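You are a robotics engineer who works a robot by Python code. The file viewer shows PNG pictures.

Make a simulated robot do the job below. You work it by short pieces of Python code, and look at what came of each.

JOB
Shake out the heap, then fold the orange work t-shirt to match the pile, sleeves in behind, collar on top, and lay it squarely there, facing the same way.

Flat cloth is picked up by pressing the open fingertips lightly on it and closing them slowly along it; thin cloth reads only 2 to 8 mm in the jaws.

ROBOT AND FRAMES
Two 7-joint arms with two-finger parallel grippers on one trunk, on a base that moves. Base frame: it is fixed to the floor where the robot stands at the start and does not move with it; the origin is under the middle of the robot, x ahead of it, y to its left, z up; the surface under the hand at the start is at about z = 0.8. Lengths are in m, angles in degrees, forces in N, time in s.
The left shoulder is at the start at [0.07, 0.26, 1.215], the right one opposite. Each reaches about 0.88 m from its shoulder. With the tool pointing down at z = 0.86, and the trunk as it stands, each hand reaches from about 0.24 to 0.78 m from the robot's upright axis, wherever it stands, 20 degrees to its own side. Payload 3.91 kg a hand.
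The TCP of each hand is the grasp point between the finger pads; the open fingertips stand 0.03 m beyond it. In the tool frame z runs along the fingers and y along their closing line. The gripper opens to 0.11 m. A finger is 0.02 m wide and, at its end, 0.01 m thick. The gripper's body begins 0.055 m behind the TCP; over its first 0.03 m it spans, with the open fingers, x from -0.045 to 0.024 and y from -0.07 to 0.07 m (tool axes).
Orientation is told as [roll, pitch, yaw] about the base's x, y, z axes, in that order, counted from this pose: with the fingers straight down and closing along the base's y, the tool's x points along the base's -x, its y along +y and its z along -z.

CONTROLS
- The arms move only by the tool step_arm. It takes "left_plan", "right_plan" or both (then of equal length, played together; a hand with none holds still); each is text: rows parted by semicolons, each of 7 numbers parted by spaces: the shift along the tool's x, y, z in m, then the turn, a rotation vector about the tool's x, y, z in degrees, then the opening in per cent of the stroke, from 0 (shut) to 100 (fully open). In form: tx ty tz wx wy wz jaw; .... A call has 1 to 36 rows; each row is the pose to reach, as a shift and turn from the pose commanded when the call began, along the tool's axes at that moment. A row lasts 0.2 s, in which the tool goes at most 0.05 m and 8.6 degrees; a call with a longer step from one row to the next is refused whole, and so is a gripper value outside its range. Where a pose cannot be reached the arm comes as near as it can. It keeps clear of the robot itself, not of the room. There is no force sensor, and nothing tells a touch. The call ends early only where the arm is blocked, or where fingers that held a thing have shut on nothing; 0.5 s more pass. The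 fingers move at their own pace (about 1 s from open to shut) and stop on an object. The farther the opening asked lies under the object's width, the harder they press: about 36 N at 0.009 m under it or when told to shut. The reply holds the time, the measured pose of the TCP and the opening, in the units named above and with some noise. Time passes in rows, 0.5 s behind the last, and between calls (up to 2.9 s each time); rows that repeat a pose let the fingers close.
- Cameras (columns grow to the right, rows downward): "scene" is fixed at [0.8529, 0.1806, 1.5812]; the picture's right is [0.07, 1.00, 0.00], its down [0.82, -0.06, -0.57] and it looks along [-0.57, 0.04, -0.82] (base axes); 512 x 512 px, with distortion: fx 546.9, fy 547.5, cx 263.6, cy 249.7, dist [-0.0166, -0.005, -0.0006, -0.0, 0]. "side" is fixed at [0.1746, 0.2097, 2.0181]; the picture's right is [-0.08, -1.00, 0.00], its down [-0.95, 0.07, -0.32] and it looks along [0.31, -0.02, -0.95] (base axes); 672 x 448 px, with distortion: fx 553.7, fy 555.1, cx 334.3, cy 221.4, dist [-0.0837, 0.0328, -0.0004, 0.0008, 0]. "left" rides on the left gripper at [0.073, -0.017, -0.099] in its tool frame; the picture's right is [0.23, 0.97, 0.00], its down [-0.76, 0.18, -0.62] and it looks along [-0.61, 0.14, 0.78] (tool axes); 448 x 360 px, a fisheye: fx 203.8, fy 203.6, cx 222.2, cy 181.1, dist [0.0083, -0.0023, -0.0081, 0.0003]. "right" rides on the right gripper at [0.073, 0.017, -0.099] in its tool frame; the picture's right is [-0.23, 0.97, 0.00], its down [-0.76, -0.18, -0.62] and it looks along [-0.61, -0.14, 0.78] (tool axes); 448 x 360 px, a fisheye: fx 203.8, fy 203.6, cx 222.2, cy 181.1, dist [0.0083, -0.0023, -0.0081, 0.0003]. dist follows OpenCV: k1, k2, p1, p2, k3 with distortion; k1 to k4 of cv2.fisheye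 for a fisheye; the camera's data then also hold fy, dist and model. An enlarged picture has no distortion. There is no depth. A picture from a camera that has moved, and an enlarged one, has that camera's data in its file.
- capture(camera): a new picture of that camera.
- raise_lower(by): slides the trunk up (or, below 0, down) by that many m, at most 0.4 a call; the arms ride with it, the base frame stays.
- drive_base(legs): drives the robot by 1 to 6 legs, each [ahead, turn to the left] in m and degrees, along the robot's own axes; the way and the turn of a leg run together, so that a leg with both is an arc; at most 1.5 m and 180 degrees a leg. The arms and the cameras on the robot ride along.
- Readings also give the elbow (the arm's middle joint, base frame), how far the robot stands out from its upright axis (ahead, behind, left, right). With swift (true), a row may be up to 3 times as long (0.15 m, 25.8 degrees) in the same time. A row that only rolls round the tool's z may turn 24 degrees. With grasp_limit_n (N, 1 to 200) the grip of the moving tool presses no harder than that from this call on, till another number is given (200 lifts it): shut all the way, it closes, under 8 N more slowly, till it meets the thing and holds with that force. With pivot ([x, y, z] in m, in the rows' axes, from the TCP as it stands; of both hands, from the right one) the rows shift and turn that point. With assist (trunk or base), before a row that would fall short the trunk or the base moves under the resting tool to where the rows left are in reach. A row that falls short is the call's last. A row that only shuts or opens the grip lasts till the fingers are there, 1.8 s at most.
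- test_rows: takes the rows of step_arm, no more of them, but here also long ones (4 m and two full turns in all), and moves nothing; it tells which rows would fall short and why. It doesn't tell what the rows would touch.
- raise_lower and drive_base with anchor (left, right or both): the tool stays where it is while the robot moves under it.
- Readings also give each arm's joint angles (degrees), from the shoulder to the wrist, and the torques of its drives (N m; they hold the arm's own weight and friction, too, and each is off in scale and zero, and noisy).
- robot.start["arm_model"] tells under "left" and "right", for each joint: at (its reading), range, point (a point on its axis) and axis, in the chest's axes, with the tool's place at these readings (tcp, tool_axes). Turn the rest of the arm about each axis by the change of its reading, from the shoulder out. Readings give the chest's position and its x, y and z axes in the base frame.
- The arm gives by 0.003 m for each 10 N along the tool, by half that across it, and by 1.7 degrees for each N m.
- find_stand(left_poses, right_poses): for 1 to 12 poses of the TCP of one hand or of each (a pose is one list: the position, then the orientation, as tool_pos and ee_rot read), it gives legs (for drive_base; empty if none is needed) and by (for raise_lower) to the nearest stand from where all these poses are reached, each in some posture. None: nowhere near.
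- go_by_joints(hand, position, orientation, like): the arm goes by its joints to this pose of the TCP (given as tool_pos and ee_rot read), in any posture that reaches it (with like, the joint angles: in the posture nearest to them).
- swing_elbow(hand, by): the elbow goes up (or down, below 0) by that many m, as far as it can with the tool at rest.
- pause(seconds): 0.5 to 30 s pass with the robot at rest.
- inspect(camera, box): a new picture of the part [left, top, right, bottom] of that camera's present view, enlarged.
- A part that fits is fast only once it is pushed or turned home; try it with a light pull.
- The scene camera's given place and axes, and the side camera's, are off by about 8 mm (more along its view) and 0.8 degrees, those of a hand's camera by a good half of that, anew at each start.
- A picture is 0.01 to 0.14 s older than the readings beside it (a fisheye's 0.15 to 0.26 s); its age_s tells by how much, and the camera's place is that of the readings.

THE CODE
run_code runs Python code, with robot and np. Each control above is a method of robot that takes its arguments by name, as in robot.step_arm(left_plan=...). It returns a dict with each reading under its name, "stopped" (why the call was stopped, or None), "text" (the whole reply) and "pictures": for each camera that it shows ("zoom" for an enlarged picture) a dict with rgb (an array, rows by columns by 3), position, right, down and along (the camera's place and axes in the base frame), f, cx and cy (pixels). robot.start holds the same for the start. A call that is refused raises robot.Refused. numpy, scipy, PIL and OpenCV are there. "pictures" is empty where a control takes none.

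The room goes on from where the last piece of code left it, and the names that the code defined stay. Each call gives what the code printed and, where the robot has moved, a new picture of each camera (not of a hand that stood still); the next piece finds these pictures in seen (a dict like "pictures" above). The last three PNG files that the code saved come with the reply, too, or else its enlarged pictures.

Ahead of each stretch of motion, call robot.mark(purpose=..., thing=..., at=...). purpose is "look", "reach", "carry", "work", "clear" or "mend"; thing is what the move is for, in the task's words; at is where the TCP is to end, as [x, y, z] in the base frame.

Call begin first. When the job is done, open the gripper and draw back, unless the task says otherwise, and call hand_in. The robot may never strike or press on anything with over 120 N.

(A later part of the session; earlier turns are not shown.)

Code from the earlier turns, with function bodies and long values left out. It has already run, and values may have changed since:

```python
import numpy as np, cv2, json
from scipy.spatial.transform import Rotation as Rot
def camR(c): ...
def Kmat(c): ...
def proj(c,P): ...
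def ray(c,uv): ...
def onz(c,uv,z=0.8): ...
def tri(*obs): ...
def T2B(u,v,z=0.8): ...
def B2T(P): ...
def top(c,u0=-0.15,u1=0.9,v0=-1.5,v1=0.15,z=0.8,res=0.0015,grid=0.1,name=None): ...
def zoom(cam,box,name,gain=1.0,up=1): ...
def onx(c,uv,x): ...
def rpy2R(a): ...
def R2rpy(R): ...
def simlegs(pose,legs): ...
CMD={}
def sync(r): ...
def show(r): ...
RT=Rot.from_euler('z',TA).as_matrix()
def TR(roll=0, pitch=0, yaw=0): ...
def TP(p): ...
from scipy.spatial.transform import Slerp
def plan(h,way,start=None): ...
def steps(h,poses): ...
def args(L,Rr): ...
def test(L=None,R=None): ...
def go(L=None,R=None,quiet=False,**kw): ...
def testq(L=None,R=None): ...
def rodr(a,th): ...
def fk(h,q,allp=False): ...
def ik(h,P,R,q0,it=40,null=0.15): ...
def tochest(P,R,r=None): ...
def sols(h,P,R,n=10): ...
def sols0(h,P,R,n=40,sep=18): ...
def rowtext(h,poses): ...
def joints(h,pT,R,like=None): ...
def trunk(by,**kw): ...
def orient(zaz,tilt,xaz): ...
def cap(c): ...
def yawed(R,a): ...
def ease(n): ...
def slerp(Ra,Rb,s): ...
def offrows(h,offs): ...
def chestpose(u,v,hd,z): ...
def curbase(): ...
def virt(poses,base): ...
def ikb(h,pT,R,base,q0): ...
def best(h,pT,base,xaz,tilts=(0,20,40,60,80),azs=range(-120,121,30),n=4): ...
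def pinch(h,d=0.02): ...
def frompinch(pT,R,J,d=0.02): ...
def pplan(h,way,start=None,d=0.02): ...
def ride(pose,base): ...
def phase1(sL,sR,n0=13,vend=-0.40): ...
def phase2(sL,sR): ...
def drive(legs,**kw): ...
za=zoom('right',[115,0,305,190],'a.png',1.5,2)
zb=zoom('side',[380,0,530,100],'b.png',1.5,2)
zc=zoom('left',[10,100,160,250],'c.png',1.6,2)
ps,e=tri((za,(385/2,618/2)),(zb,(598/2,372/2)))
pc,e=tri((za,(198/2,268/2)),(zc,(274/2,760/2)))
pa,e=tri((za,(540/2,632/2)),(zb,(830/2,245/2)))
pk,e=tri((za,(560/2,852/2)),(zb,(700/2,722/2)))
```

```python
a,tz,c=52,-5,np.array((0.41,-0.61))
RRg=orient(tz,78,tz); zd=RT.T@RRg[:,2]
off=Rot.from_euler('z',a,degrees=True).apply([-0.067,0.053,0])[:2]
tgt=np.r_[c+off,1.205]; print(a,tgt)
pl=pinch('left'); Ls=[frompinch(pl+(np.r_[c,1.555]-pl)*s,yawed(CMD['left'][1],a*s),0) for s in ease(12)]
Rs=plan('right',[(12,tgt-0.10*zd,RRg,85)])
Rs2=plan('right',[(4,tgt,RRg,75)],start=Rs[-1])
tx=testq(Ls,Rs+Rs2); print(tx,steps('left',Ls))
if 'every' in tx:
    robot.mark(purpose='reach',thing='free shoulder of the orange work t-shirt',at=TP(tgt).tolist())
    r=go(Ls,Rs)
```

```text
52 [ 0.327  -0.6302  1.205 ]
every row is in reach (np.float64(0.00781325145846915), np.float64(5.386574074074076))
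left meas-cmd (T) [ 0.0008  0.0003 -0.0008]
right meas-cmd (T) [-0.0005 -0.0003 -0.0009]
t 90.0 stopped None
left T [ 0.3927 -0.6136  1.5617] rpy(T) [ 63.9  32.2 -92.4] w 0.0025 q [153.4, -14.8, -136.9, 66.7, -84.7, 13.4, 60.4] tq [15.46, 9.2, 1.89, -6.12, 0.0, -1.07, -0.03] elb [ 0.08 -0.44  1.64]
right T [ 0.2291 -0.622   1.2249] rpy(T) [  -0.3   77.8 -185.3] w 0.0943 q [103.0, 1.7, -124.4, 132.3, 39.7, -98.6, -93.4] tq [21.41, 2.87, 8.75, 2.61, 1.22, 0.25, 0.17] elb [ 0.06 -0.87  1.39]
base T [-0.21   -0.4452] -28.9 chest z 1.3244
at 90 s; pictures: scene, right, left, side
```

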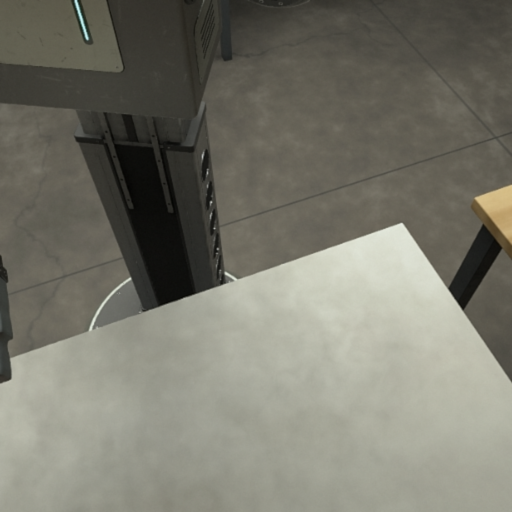

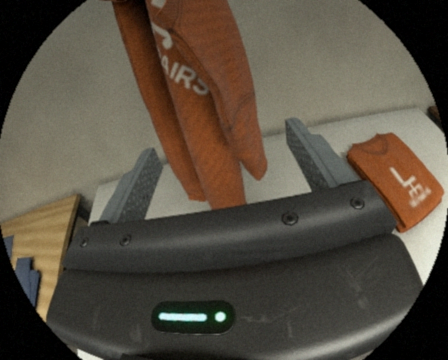

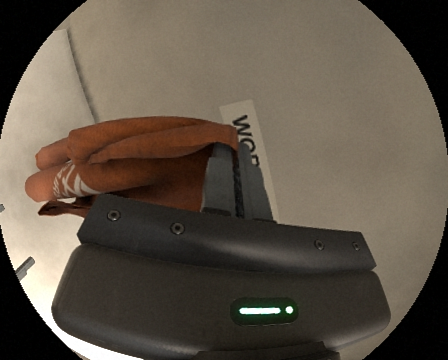

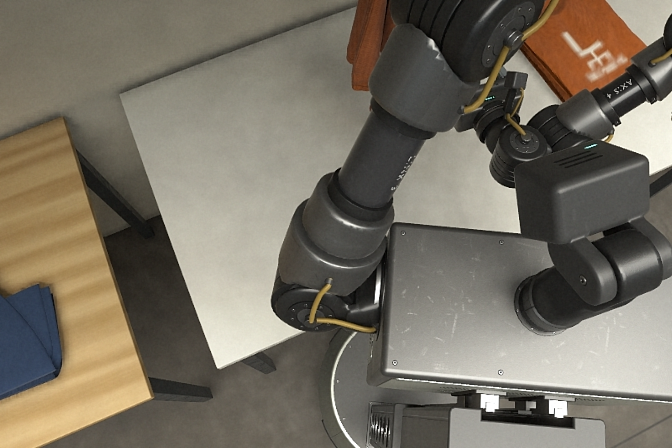

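```python
za=zoom('right',[120,0,300,180],'a.png',1.5,2)
Rz=Rot.from_euler('z',52,degrees=True)
def pred(p): return np.r_[c,0]+Rz.apply(B2T(p)-[0.39,-0.70,0])
for nm,p in (('sh',ps),('col',pc),('cuff',pk)): print(nm,pred(p),proj(za,TP(pred(p)))*2)
zc=zoom('left',[10,100,160,250],'c.png',1.6,2)
print(proj(zc,TP(pred(pc)))*2)
zp3=zoom('right',[335,120,448,240],'b.png',1.3,2)
```

```text
sh [ 0.3268 -0.6305  1.1782] [[536.4913 756.6708]]
col [ 0.3132 -0.6038  1.3238] [[216.5543 165.5065]]
cuff [ 0.3862 -0.6694  0.9945] [[641.9077 911.7006]]
[[264.9796 768.6279]]
at 91 s; pictures: a.png, c.png, b.png
```

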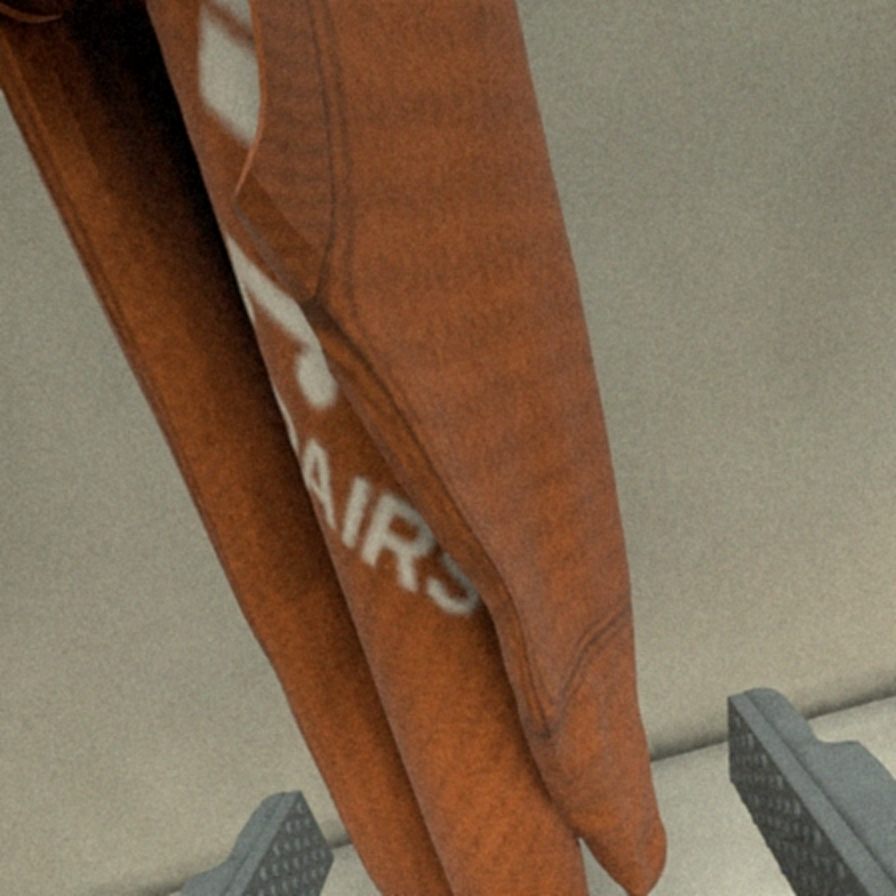

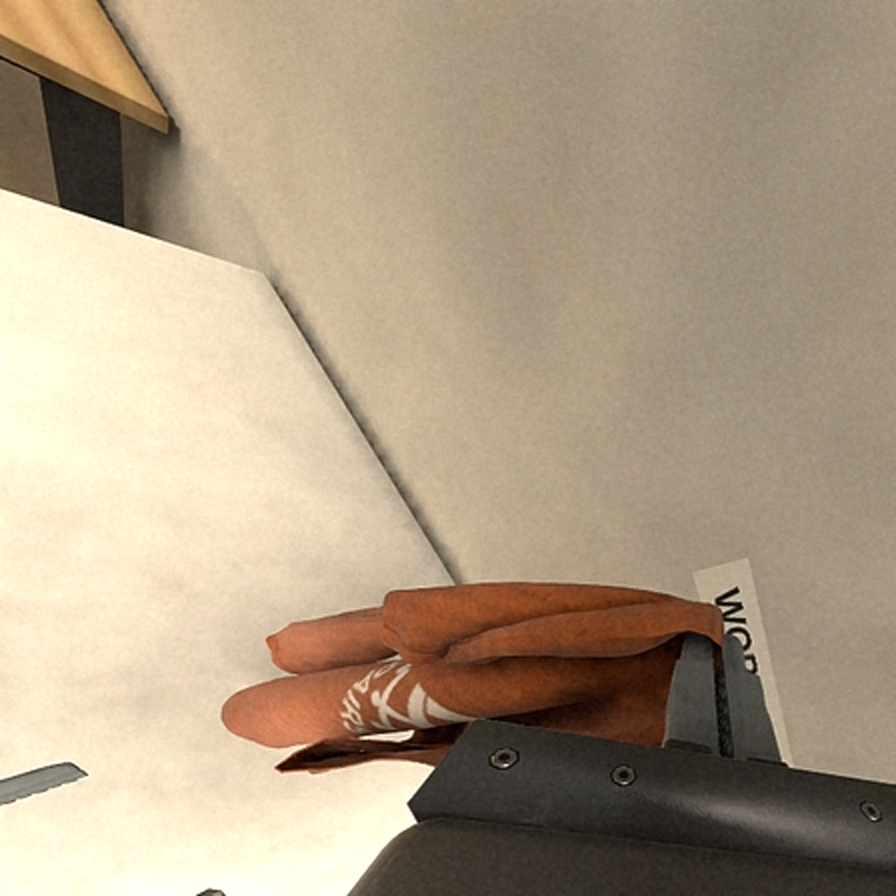

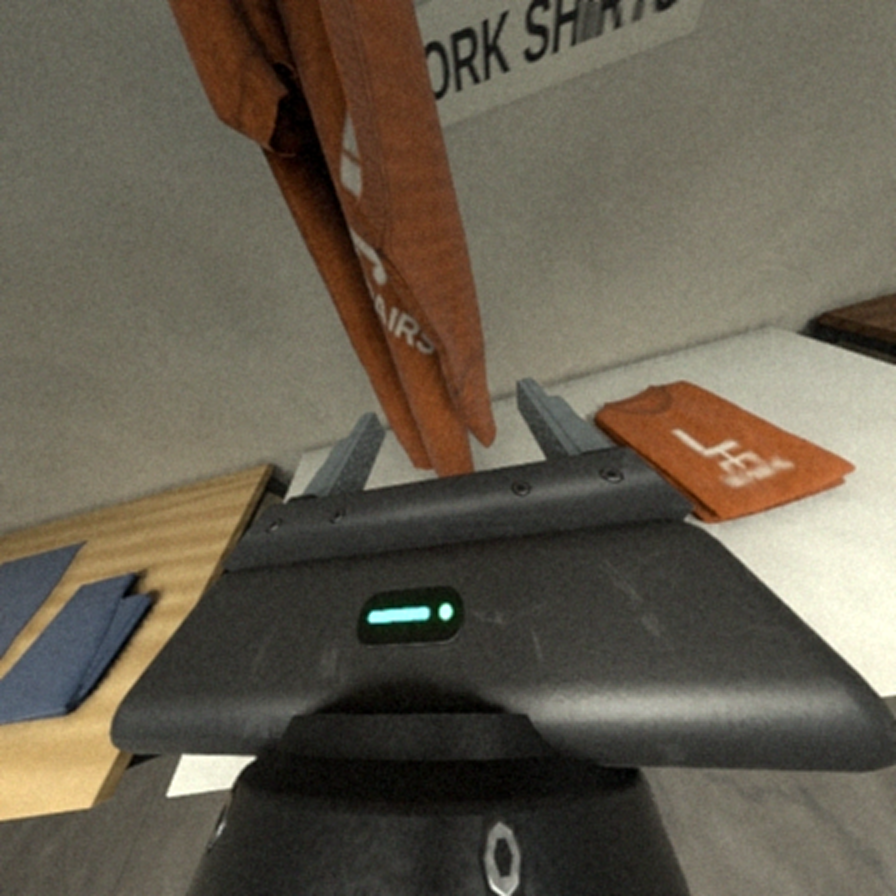

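```python
sp=B2T(onz(za,(540/2,738/2),1.179))[0]; print(sp, B2T(tri((za,(237/2,203/2)),(zc,(276/2,768/2)))[0]))
RRg=orient(-10,78,-10)
gr=np.array([sp[0]+0.002,sp[1]+0.001,1.206])
ap=plan('right',[(3,gr-0.035*(RT.T@RRg[:,2]),RRg,65),(5,gr,RRg,55)])
cl=plan('right',[(4,None,None,0),(6,None,None,0)],start=ap[-1])
tx=testq(R=ap+cl); print(tx)
if 'every' in tx: r=go(R=ap+cl); za=zoom('right',[130,30,310,210],'a.png',1.5,2)
```

```text
[ 0.3357 -0.6333  1.179 ] [ 0.3163 -0.6055  1.3195]
every row is in reach
right meas-cmd (T) [-0.0008 -0.0002 -0.0016]
t 94.8 stopped None
left T [ 0.3927 -0.6136  1.5616] rpy(T) [ 63.9  32.2 -92.4] w 0.0025 q [153.4, -14.8, -136.9, 66.7, -84.7, 13.4, 60.4] tq [15.85, 8.71, 1.89, -6.38, -0.05, -0.99, -0.05] elb [ 0.08 -0.44  1.64]
right T [ 0.3369 -0.6325  1.2044] rpy(T) [  -0.7   78.1 -190.7] w 0.0025 q [79.0, 3.2, -102.6, 108.3, 42.8, -85.2, -124.5] tq [23.3, 1.04, 10.84, 3.21, 1.22, 0.55, 0.14] elb [ 0.05 -0.88  1.25]
base T [-0.21   -0.4452] -28.9 chest z 1.3244
at 95 s; pictures: scene, right, side, a.png
```

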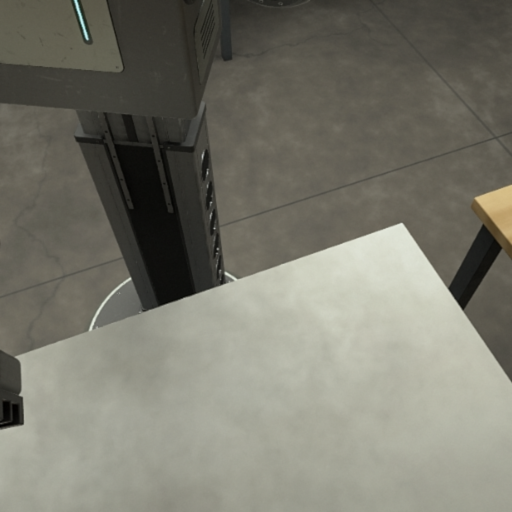

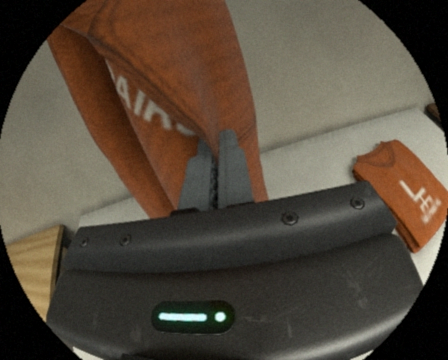

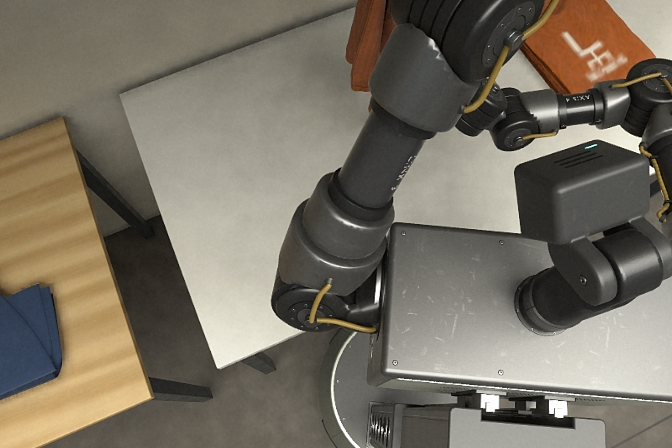

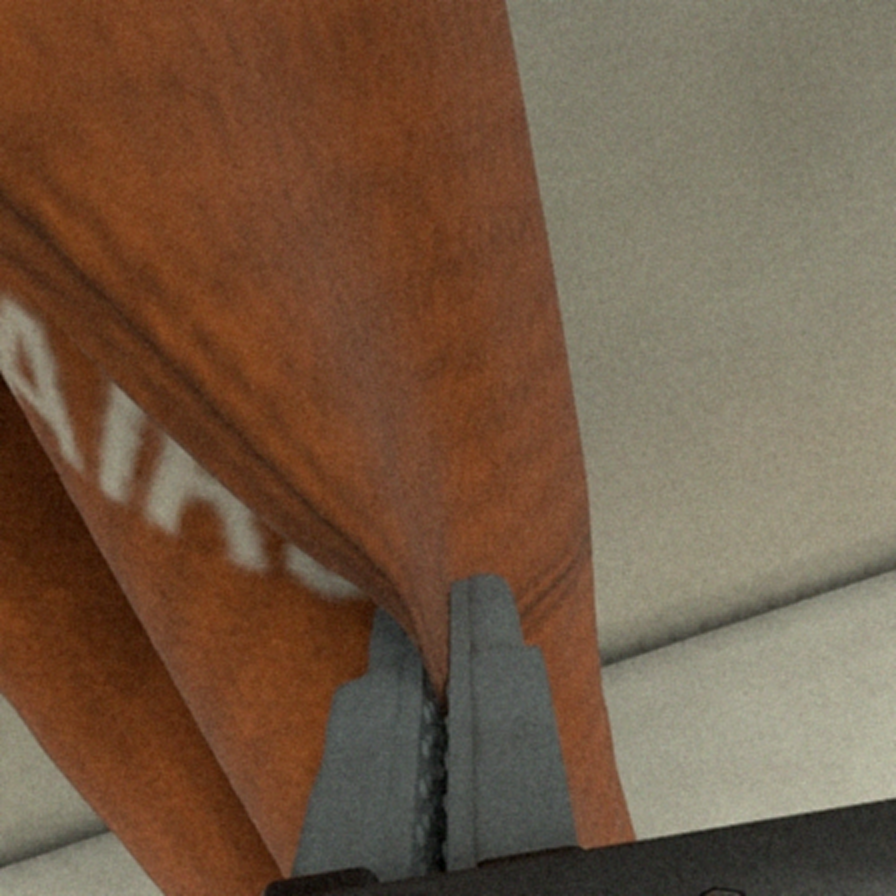

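```python
pl,pr=pinch('left'),pinch('right'); d=pr-pl; D0=np.linalg.norm(d); az0=np.arctan2(d[1],d[0])%(2*np.pi); el0=np.arcsin(d[2]/D0); print(D0,np.degrees(az0),np.degrees(el0))
SEP=0.36; UN=0.135; UF=UN+SEP
RLa,RRa=orient(-58,77,-15),orient(45,60,-15); Ls=[];Rs=[]
for s in ease(17):
    L_=pl+(np.array([UF,-0.86,1.48])-pl)*s
    az=az0+(np.pi-az0)*s; el=el0*(1-s); D=D0+(SEP-D0)*s-0.01*np.sin(np.pi*s)
    R_=L_+D*np.array([np.cos(el)*np.cos(az),np.cos(el)*np.sin(az),np.sin(el)])
    Ls.append(frompinch(L_,slerp(CMD['left'][1],RLa,s),0)); Rs.append(frompinch(R_,slerp(CMD['right'][1],RRa,s),0))
tx=testq(Ls,Rs); print(tx,steps('left',Ls),steps('right',Rs))
if 'every' in tx:
    robot.mark(purpose='work',thing='orange work t-shirt (spread it by the shoulders)',at=Ls[-1][0].tolist())
    r=go(Ls,Rs)
```

```text
0.3580424420513543 205.81459520749252 -80.52536693338533
right hand would fall short: row 5, 6, 7, 8, 9, 10, 11, 12, 13, 14, 15, 16, 17 (row 5: the arm would meet the robot's body; short by 0.022 m and 3.0 degrees; another posture of the arm reaches the last pose; with assist the robot looks for a place from which the rows are in reach) (np.float64(0.019001030725440363), np.float64(5.500214868797027)) (np.float64(0.034106533099195334), np.float64(4.80637475244696))
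at 96 s; pictures: scene, side
```

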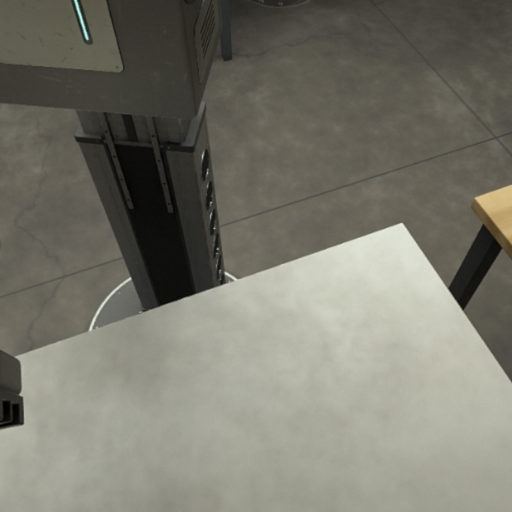

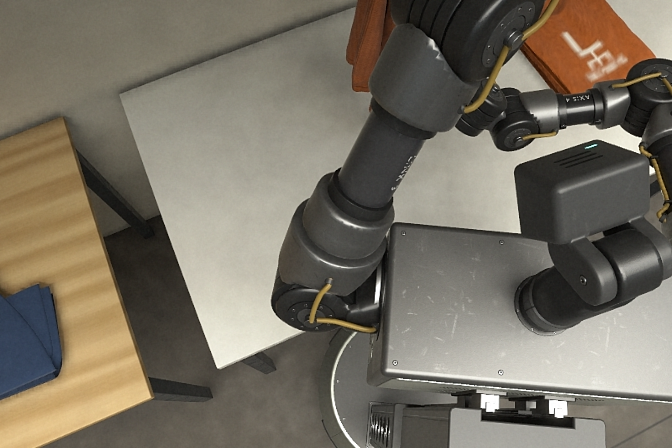

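```python
Ls=[];Rs=[]
for s in ease(19):
    L_=pl+(np.array([UF,-0.86,1.48])-pl)*s
    az=az0+(np.pi-az0)*s+np.radians(28)*np.sin(np.pi*s**0.8); el=el0*(1-s); D=D0+(SEP-D0)*s-0.01*np.sin(np.pi*s)
    R_=L_+D*np.array([np.cos(el)*np.cos(az),np.cos(el)*np.sin(az),np.sin(el)])
    sr=min(1,s*1.7)
    Ls.append(frompinch(L_,slerp(CMD['left'][1],RLa,s),0)); Rs.append(frompinch(R_,slerp(CMD['right'][1],orient(55,62,-10),sr),0))
tx=testq(Ls,Rs); print(tx,steps('left',Ls),steps('right',Rs))
if 'every' in tx:
    robot.mark(purpose='work',thing='orange work t-shirt (spread it by the shoulders)',at=Ls[-1][0].tolist())
    r=go(Ls,Rs)
```

```text
every row is in reach (np.float64(0.017003193370085802), np.float64(4.921924607348217)) (np.float64(0.03939333339885738), np.float64(8.175701467734104))
left meas-cmd (T) [ 0.0004  0.0002 -0.0005]
right meas-cmd (T) [ 0.0006 -0.0002 -0.0015]
t 101.8 stopped None
left T [ 0.485  -0.8433  1.484 ] rpy(T) [  71.1   45.5 -161.7] w 0.0025 q [126.2, 3.1, -124.5, 57.4, -16.5, -0.8, 1.7] tq [23.58, 3.88, 7.21, -6.66, 1.55, -0.68, -0.11] elb [ 0.25 -0.41  1.53]
right T [ 0.1255 -0.8747  1.4879] rpy(T) [-59.4  22.1 157.6] w 0.0025 q [113.1, 49.6, -62.3, 91.3, -70.2, 46.9, -32.4] tq [20.3, 0.08, 9.13, 0.66, 2.33, 0.41, 0.14] elb [-0.2  -1.06  1.44]
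base T [-0.21   -0.4452] -28.9 chest z 1.3238
at 102 s; pictures: scene, right, left, side
```

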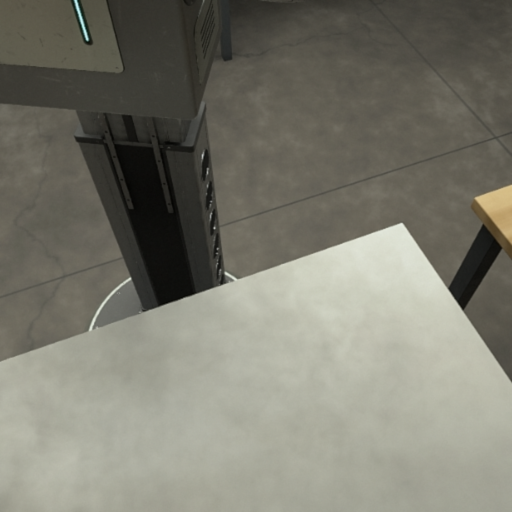

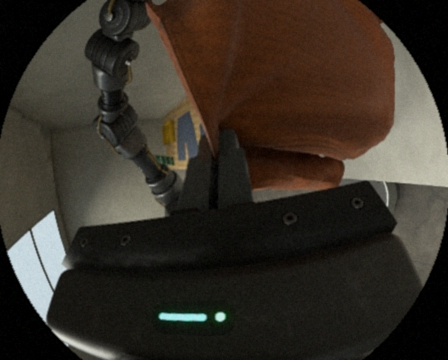

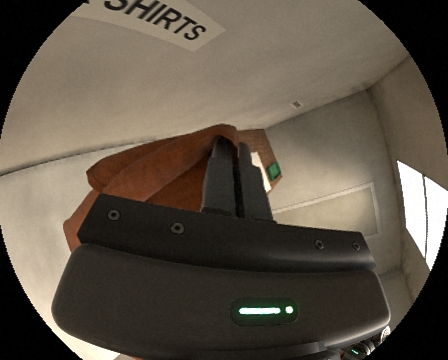

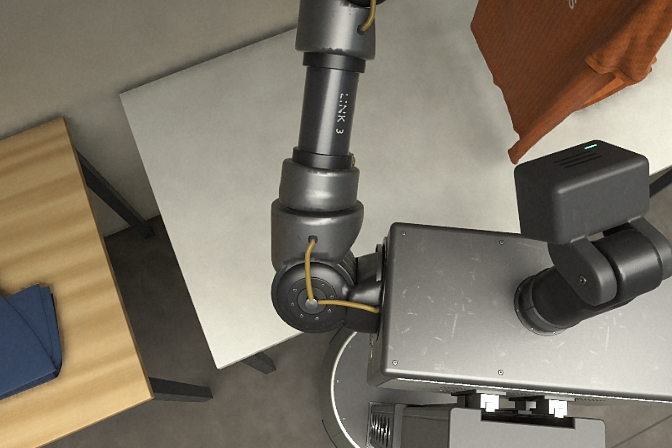

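```python
kn=[(3,-0.865,1.43),(6,-0.785,1.385),(12,-0.62,1.245),(20,-0.40,1.035)]
RLb,RRb=orient(-55,55,-10),orient(95,28,-15)
L1=pplan('left',[(t,(UF,v,z),slerp(CMD['left'][1],RLb,t/20),0) for t,v,z in kn])
R1=pplan('right',[(t,(UN,v,z),slerp(CMD['right'][1],RRb,t/20),0) for t,v,z in kn])
tx=testq(L1,R1); print(tx,steps('left',L1),steps('right',R1))
if 'every' in tx:
    robot.mark(purpose='carry',thing='orange work t-shirt (lay it flat, face down)',at=TP((UF,-0.20,0.85)).tolist())
    r=go(L1,R1)
    za=zoom('side',[240,30,540,250],'t0.png',1.4,2)
    top(za,u0=-0.05,u1=0.75,v0=-1.0,v1=-0.1,z=0.803,res=0.001,name='t1.png',grid=0.05)
```

```text
every row is in reach (np.float64(0.038666869206114216), np.float64(1.1199889174429347)) (np.float64(0.03916514539005525), np.float64(2.2664327227731493))
left meas-cmd (T) [-0.0002  0.001  -0.0006]
right meas-cmd (T) [-0.0005 -0.0007 -0.0014]
t 109.7 stopped None
left T [ 0.4854 -0.3856  1.0459] rpy(T) [  45.3   35.1 -174.6] w 0.0025 q [92.9, 70.7, -123.1, 109.2, -5.0, -13.3, -46.0] tq [14.27, -1.35, 10.43, 0.5, 2.02, 0.11, -0.04] elb [ 0.28 -0.02  1.32]
right T [ 0.1353 -0.41    1.0513] rpy(T) [ -26.7   -9.  -192.9] w 0.0025 q [85.2, -15.3, -92.8, 99.4, -61.6, -0.1, 9.4] tq [20.32, 1.54, 11.06, 2.49, 1.24, 0.43, 0.24] elb [ 0.1  -0.77  1.29]
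base T [-0.21   -0.4452] -28.9 chest z 1.3246
at 110 s; pictures: scene, right, left, side, t0.png, t1.png
```

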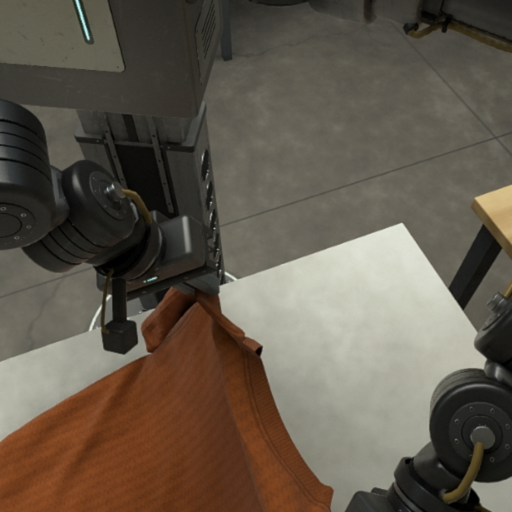

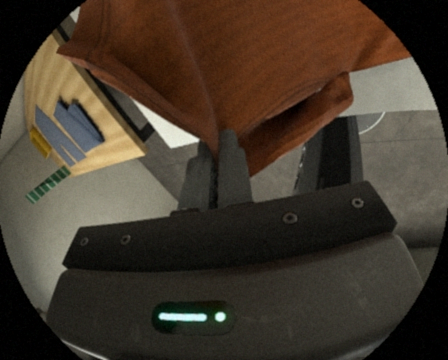

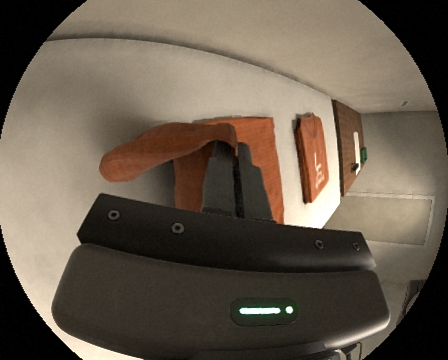

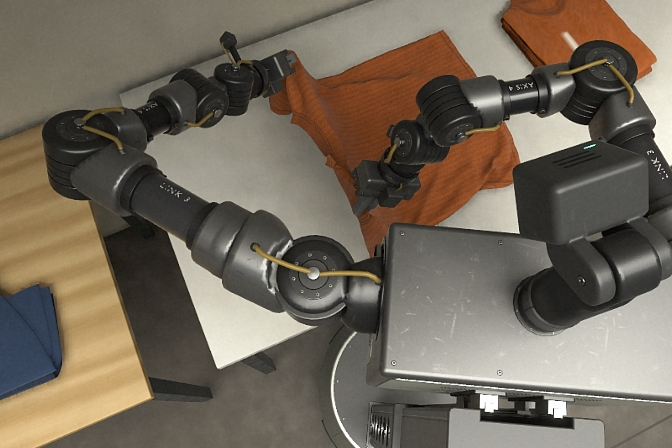

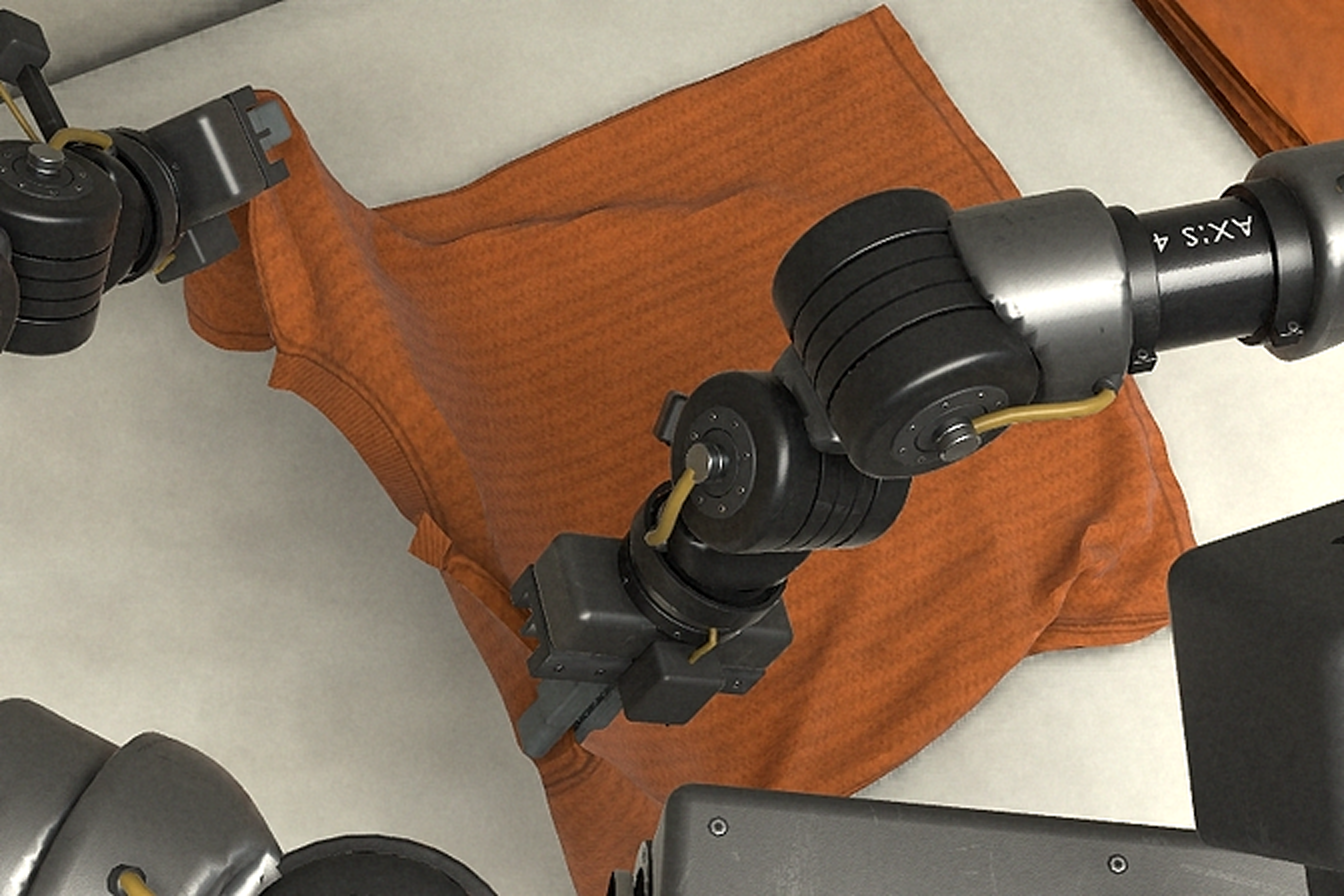

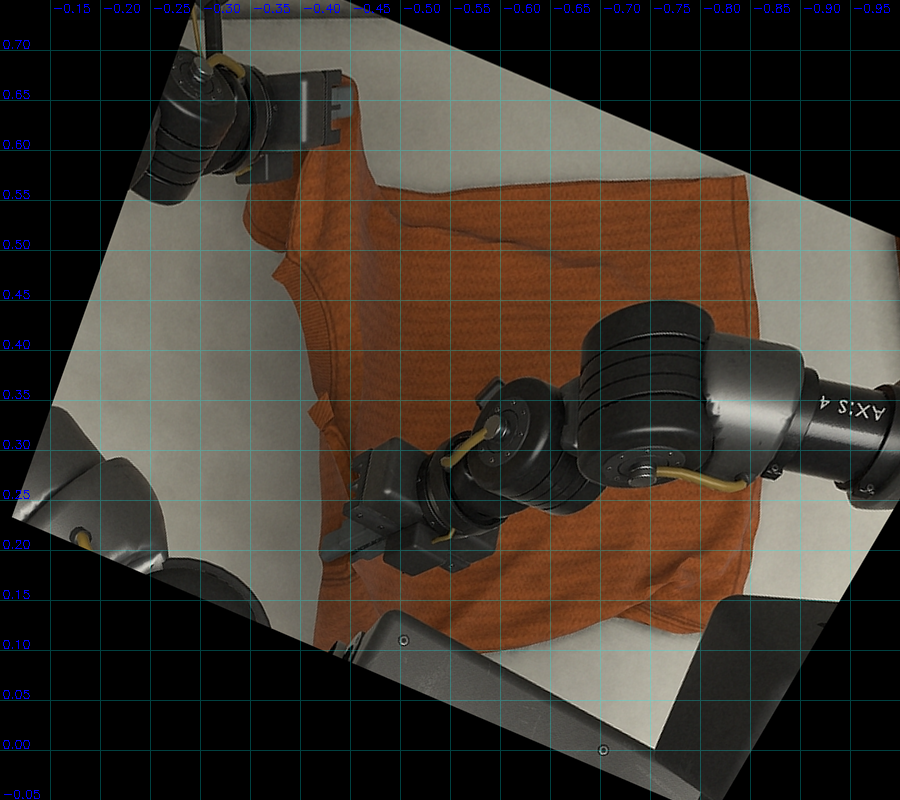

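```python
b0=curbase(); b2=(b0[0],b0[1],1,b0[3])
RLx=orient(-25,58,-50)
Lx=pplan('left',[(6,(0.585,-0.395,1.02),RLx,0)]); Rx=pplan('right',[(6,(0.232,-0.40,1.045),orient(90,25,-10),0)])
Ly=pplan('left',[(3,(0.58,-0.37,0.96),RLx,0),(9,(0.50,-0.29,0.89),orient(-30,50,-25),0),(14,(UF,-0.22,0.835),orient(-40,47,-10),0)],start=Lx[-1])
Ry=pplan('right',[(3,(0.24,-0.385,1.04),None,0),(9,(0.16,-0.33,0.98),None,0),(14,(UN,-0.22,0.835),orient(85,28,-5),0)],start=Rx[-1])
print(testq(virt([CMD['left']]+Lx+Ly,b2),virt([CMD['right']]+Rx+Ry,b2)))
```

```text
every row is in reach
at 113 s; pictures: scene, side
```

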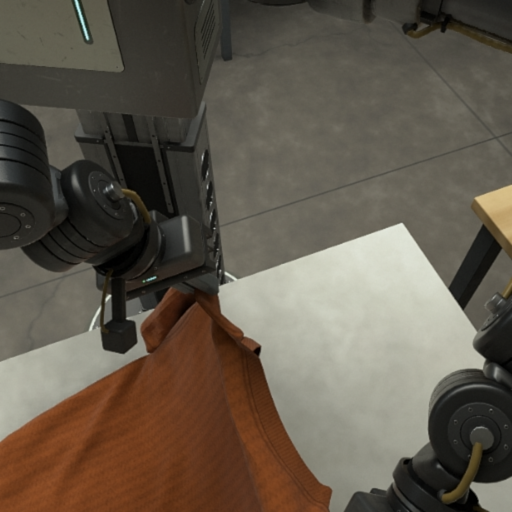

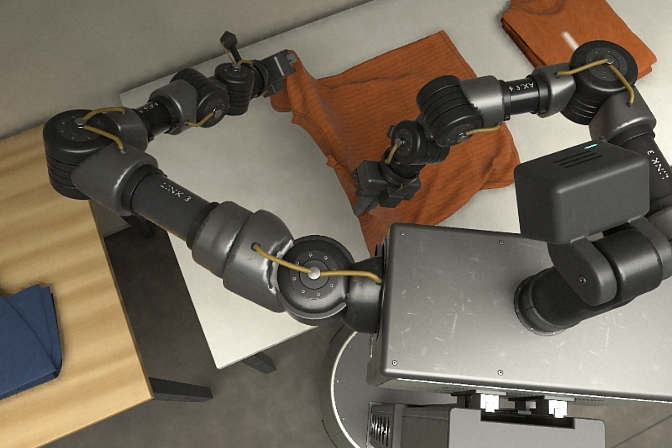

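```python
r=drive([[0,30]],anchor='both')
print(pinch('left'),pinch('right'))
if not r['stopped']:
    Lx=pplan('left',[(6,(0.585,-0.395,1.02),RLx,0)]); Rx=pplan('right',[(6,(0.232,-0.40,1.045),orient(90,25,-10),0)])
    tx=testq(Lx,Rx); print(tx,steps('left',Lx))
    if 'every' in tx: r=go(Lx,Rx)
```

```text
t 118.9 stopped None
left T [ 0.486  -0.3886  1.0455] rpy(T) [  45.3   35.3 -174.9] w 0.0025 q [88.2, 22.9, -115.8, 78.7, -8.7, 1.0, -41.4] tq [24.08, 0.03, 10.43, -0.93, 2.06, -0.11, -0.06] elb [ 0.21 -0.06  1.3 ]
right T [ 0.1352 -0.4113  1.0518] rpy(T) [ -26.5   -9.1 -192.9] w 0.0025 q [84.6, 12.6, -91.9, 127.6, -63.9, -15.0, 35.8] tq [21.57, 2.35, 9.71, 2.8, 1.34, 0.15, 0.19] elb [ 0.24 -0.75  1.29]
base T [-0.2119 -0.4413] 0.5 chest z 1.3246
[ 0.4953 -0.4021  1.034 ] [ 0.1344 -0.402   1.0341]
every row is in reach (np.float64(0.014291720522702684), np.float64(9.74500391643424))
Traceback (most recent call last):
  File "code54", line 7, in <module>
    if 'every' in tx: r=go(Lx,Rx)
                        ~~^^^^^^^
  File "code8", line 38, in go
    r=robot.step_arm(**args(L,R),**kw); ST['last']=r
Refused: row 1 steps farther than a row can; nothing moved
at 119 s; pictures: scene, side
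```

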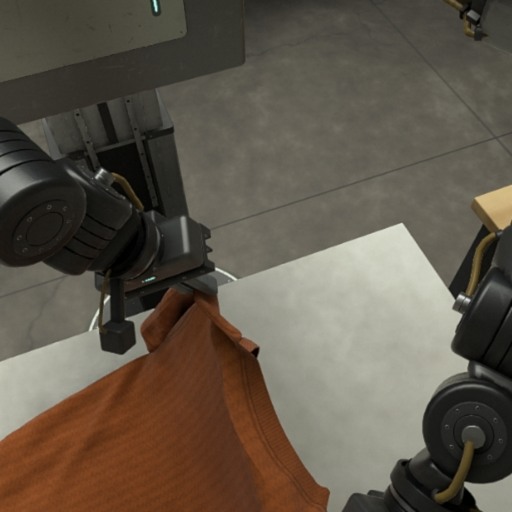

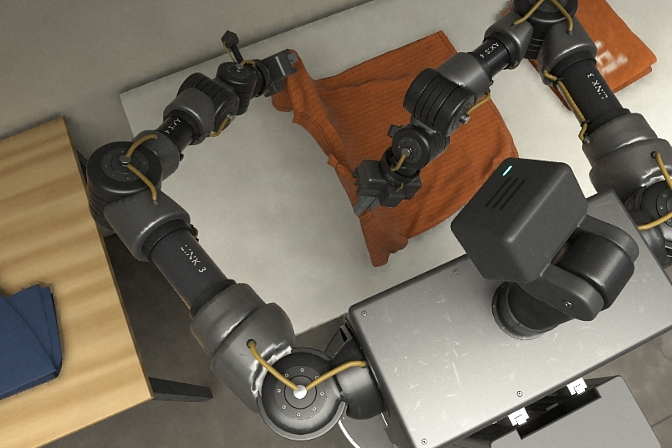

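```python
def retime(L,R,vm=0.047,wm=8.2):
    hs=[(h,p) for h,p in (('left',L),('right',R)) if p]; n=max(len(p) for h,p in hs)
    A={h:[CMD[h]]+p+[p[-1]]*(n-len(p)) for h,p in hs}
    cost=np.ones(n)
    for h in A:
        for i in range(n):
            a,b=A[h][i],A[h][i+1]
            cost[i]=max(cost[i],np.linalg.norm(a[0]-b[0])/vm,np.degrees(Rot.from_matrix(a[1].T@b[1]).magnitude())/wm)
    if cost.max()<=1.0001: return L,R
    T=np.r_[0,np.cumsum(cost)]; m=int(np.ceil(T[-1]-1e-6)); tt=np.minimum(np.arange(1,m+1)*T[-1]/m,T[-1]); out={}
    for h in A:
        P=np.array([a[0] for a in A[h]]); RR=Slerp(T,Rot.from_matrix([a[1] for a in A[h]]))(tt).as_matrix(); J=np.interp(tt,T,[a[2] for a in A[h]])
        out[h]=[[np.array([np.interp(t,T,P[:,k]) for k in range(3)]),RR[i],float(J[i])] for i,t in enumerate(tt)]
    return out.get('left'),out.get('right')
def run(L=None,R=None,**kw):
    L,R=retime(L,R); tx=testq(L,R)
    if 'every' not in tx: print('NOT RUN:',tx); return None
    return go(L,R,**kw)
r=run(Lx,Rx)
za=zoom('side',[240,0,480,280],'a.png',1.4,2)
```

```text
left meas-cmd (T) [-0.0007  0.0004  0.0004]
right meas-cmd (T) [-0.      0.      0.0005]
t 121.9 stopped None
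left T [ 0.5689 -0.3875  1.031 ] rpy(T) [-33.8  50.4 113.9] w 0.0025 q [87.8, 10.3, -122.9, 64.8, -8.9, -20.0, -86.2] tq [26.26, 0.3, 8.79, -2.11, 1.94, -0.31, -0.02] elb [ 0.23 -0.14  1.29]
right T [ 0.232  -0.4084  1.0636] rpy(T) [ -24.8   -4.  -189.1] w 0.0025 q [88.2, 13.3, -91.7, 110.0, -63.7, -5.5, 15.6] tq [24.53, 2.07, 10.76, 2.63, 1.12, 0.16, 0.3] elb [ 0.24 -0.75  1.31]
base T [-0.2119 -0.4413] 0.4 chest z 1.3254
at 122 s; pictures: scene, right, left, side, a.png
```

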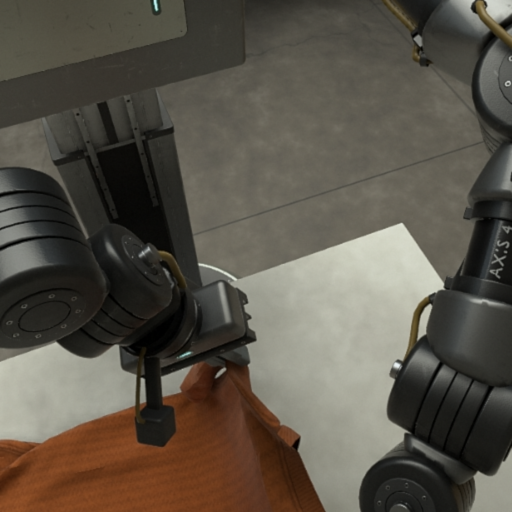

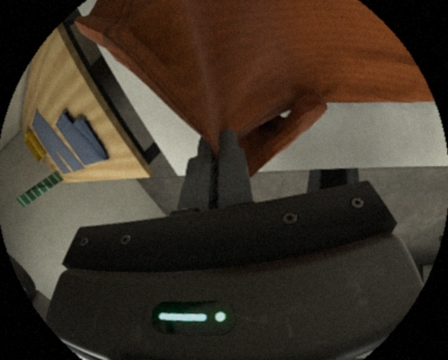

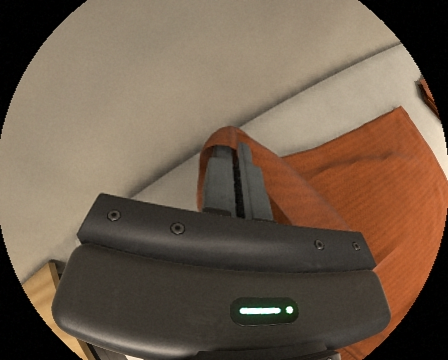

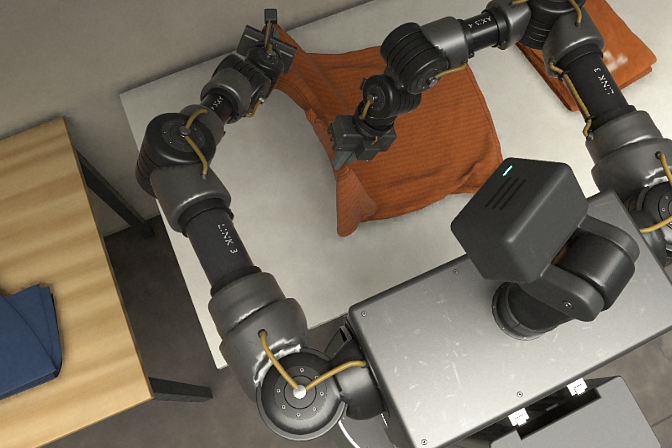

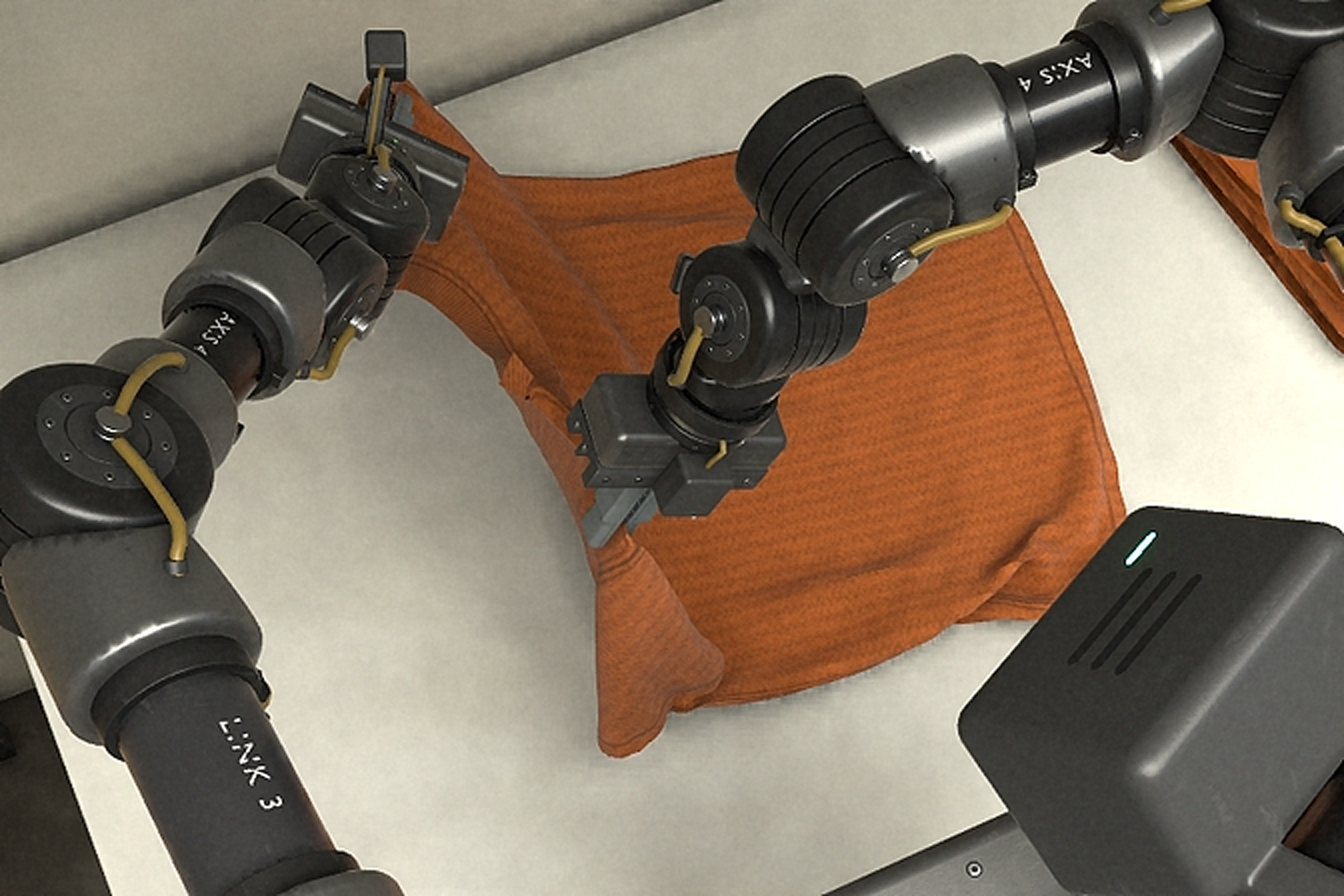

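```python
Ly=pplan('left',[(3,(0.585,-0.375,0.965),orient(-35,52,-30),0),(9,(0.50,-0.30,0.905),orient(-50,48,-10),0),(15,(UF,-0.22,0.84),orient(-50,45,-5),0)])
Ry=pplan('right',[(3,(0.24,-0.385,1.035),None,0),(9,(0.155,-0.335,0.985),None,0),(15,(UN,-0.22,0.835),orient(85,25,-5),0)])
print([round(float(np.linalg.norm((a[0]+0.02*a[1][:,2])-(b[0]+0.02*b[1][:,2]))),3) for a,b in zip(Ly,Ry)])
r=run(Ly,Ry)
za=zoom('side',[170,20,530,290],'a.png',1.4,2)
top(za,u0=-0.05,u1=0.75,v0=-1.0,v1=-0.05,z=0.803,res=0.001,name='t1.png',grid=0.05)
```

```text
[0.35, 0.35, 0.352, 0.353, 0.353, 0.353, 0.353, 0.354, 0.356, 0.358, 0.36, 0.36, 0.36, 0.36, 0.36]
left meas-cmd (T) [-0.0005  0.0004  0.0004]
right meas-cmd (T) [-0.0003  0.0005 -0.    ]
t 127.4 stopped None
left T [ 0.4854 -0.2087  0.8545] rpy(T) [  35.1   30.  -175.6] w 0.0025 q [66.8, 28.5, -107.5, 52.8, -12.6, 16.1, -62.1] tq [22.2, 1.72, 7.97, -0.23, 1.67, 0.38, -0.09] elb [ 0.17 -0.02  1.18]
right T [ 0.134  -0.2279  0.8531] rpy(T) [ -24.9    0.1 -185.2] w 0.0025 q [64.3, -16.7, -109.2, 77.7, -46.6, -24.4, 0.6] tq [19.68, -1.77, 9.26, 4.74, 1.29, 0.15, 0.26] elb [ 0.17 -0.56  1.16]
base T [-0.2119 -0.4413] 0.4 chest z 1.3249
at 128 s; pictures: scene, right, left, side, a.png, t1.png
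```

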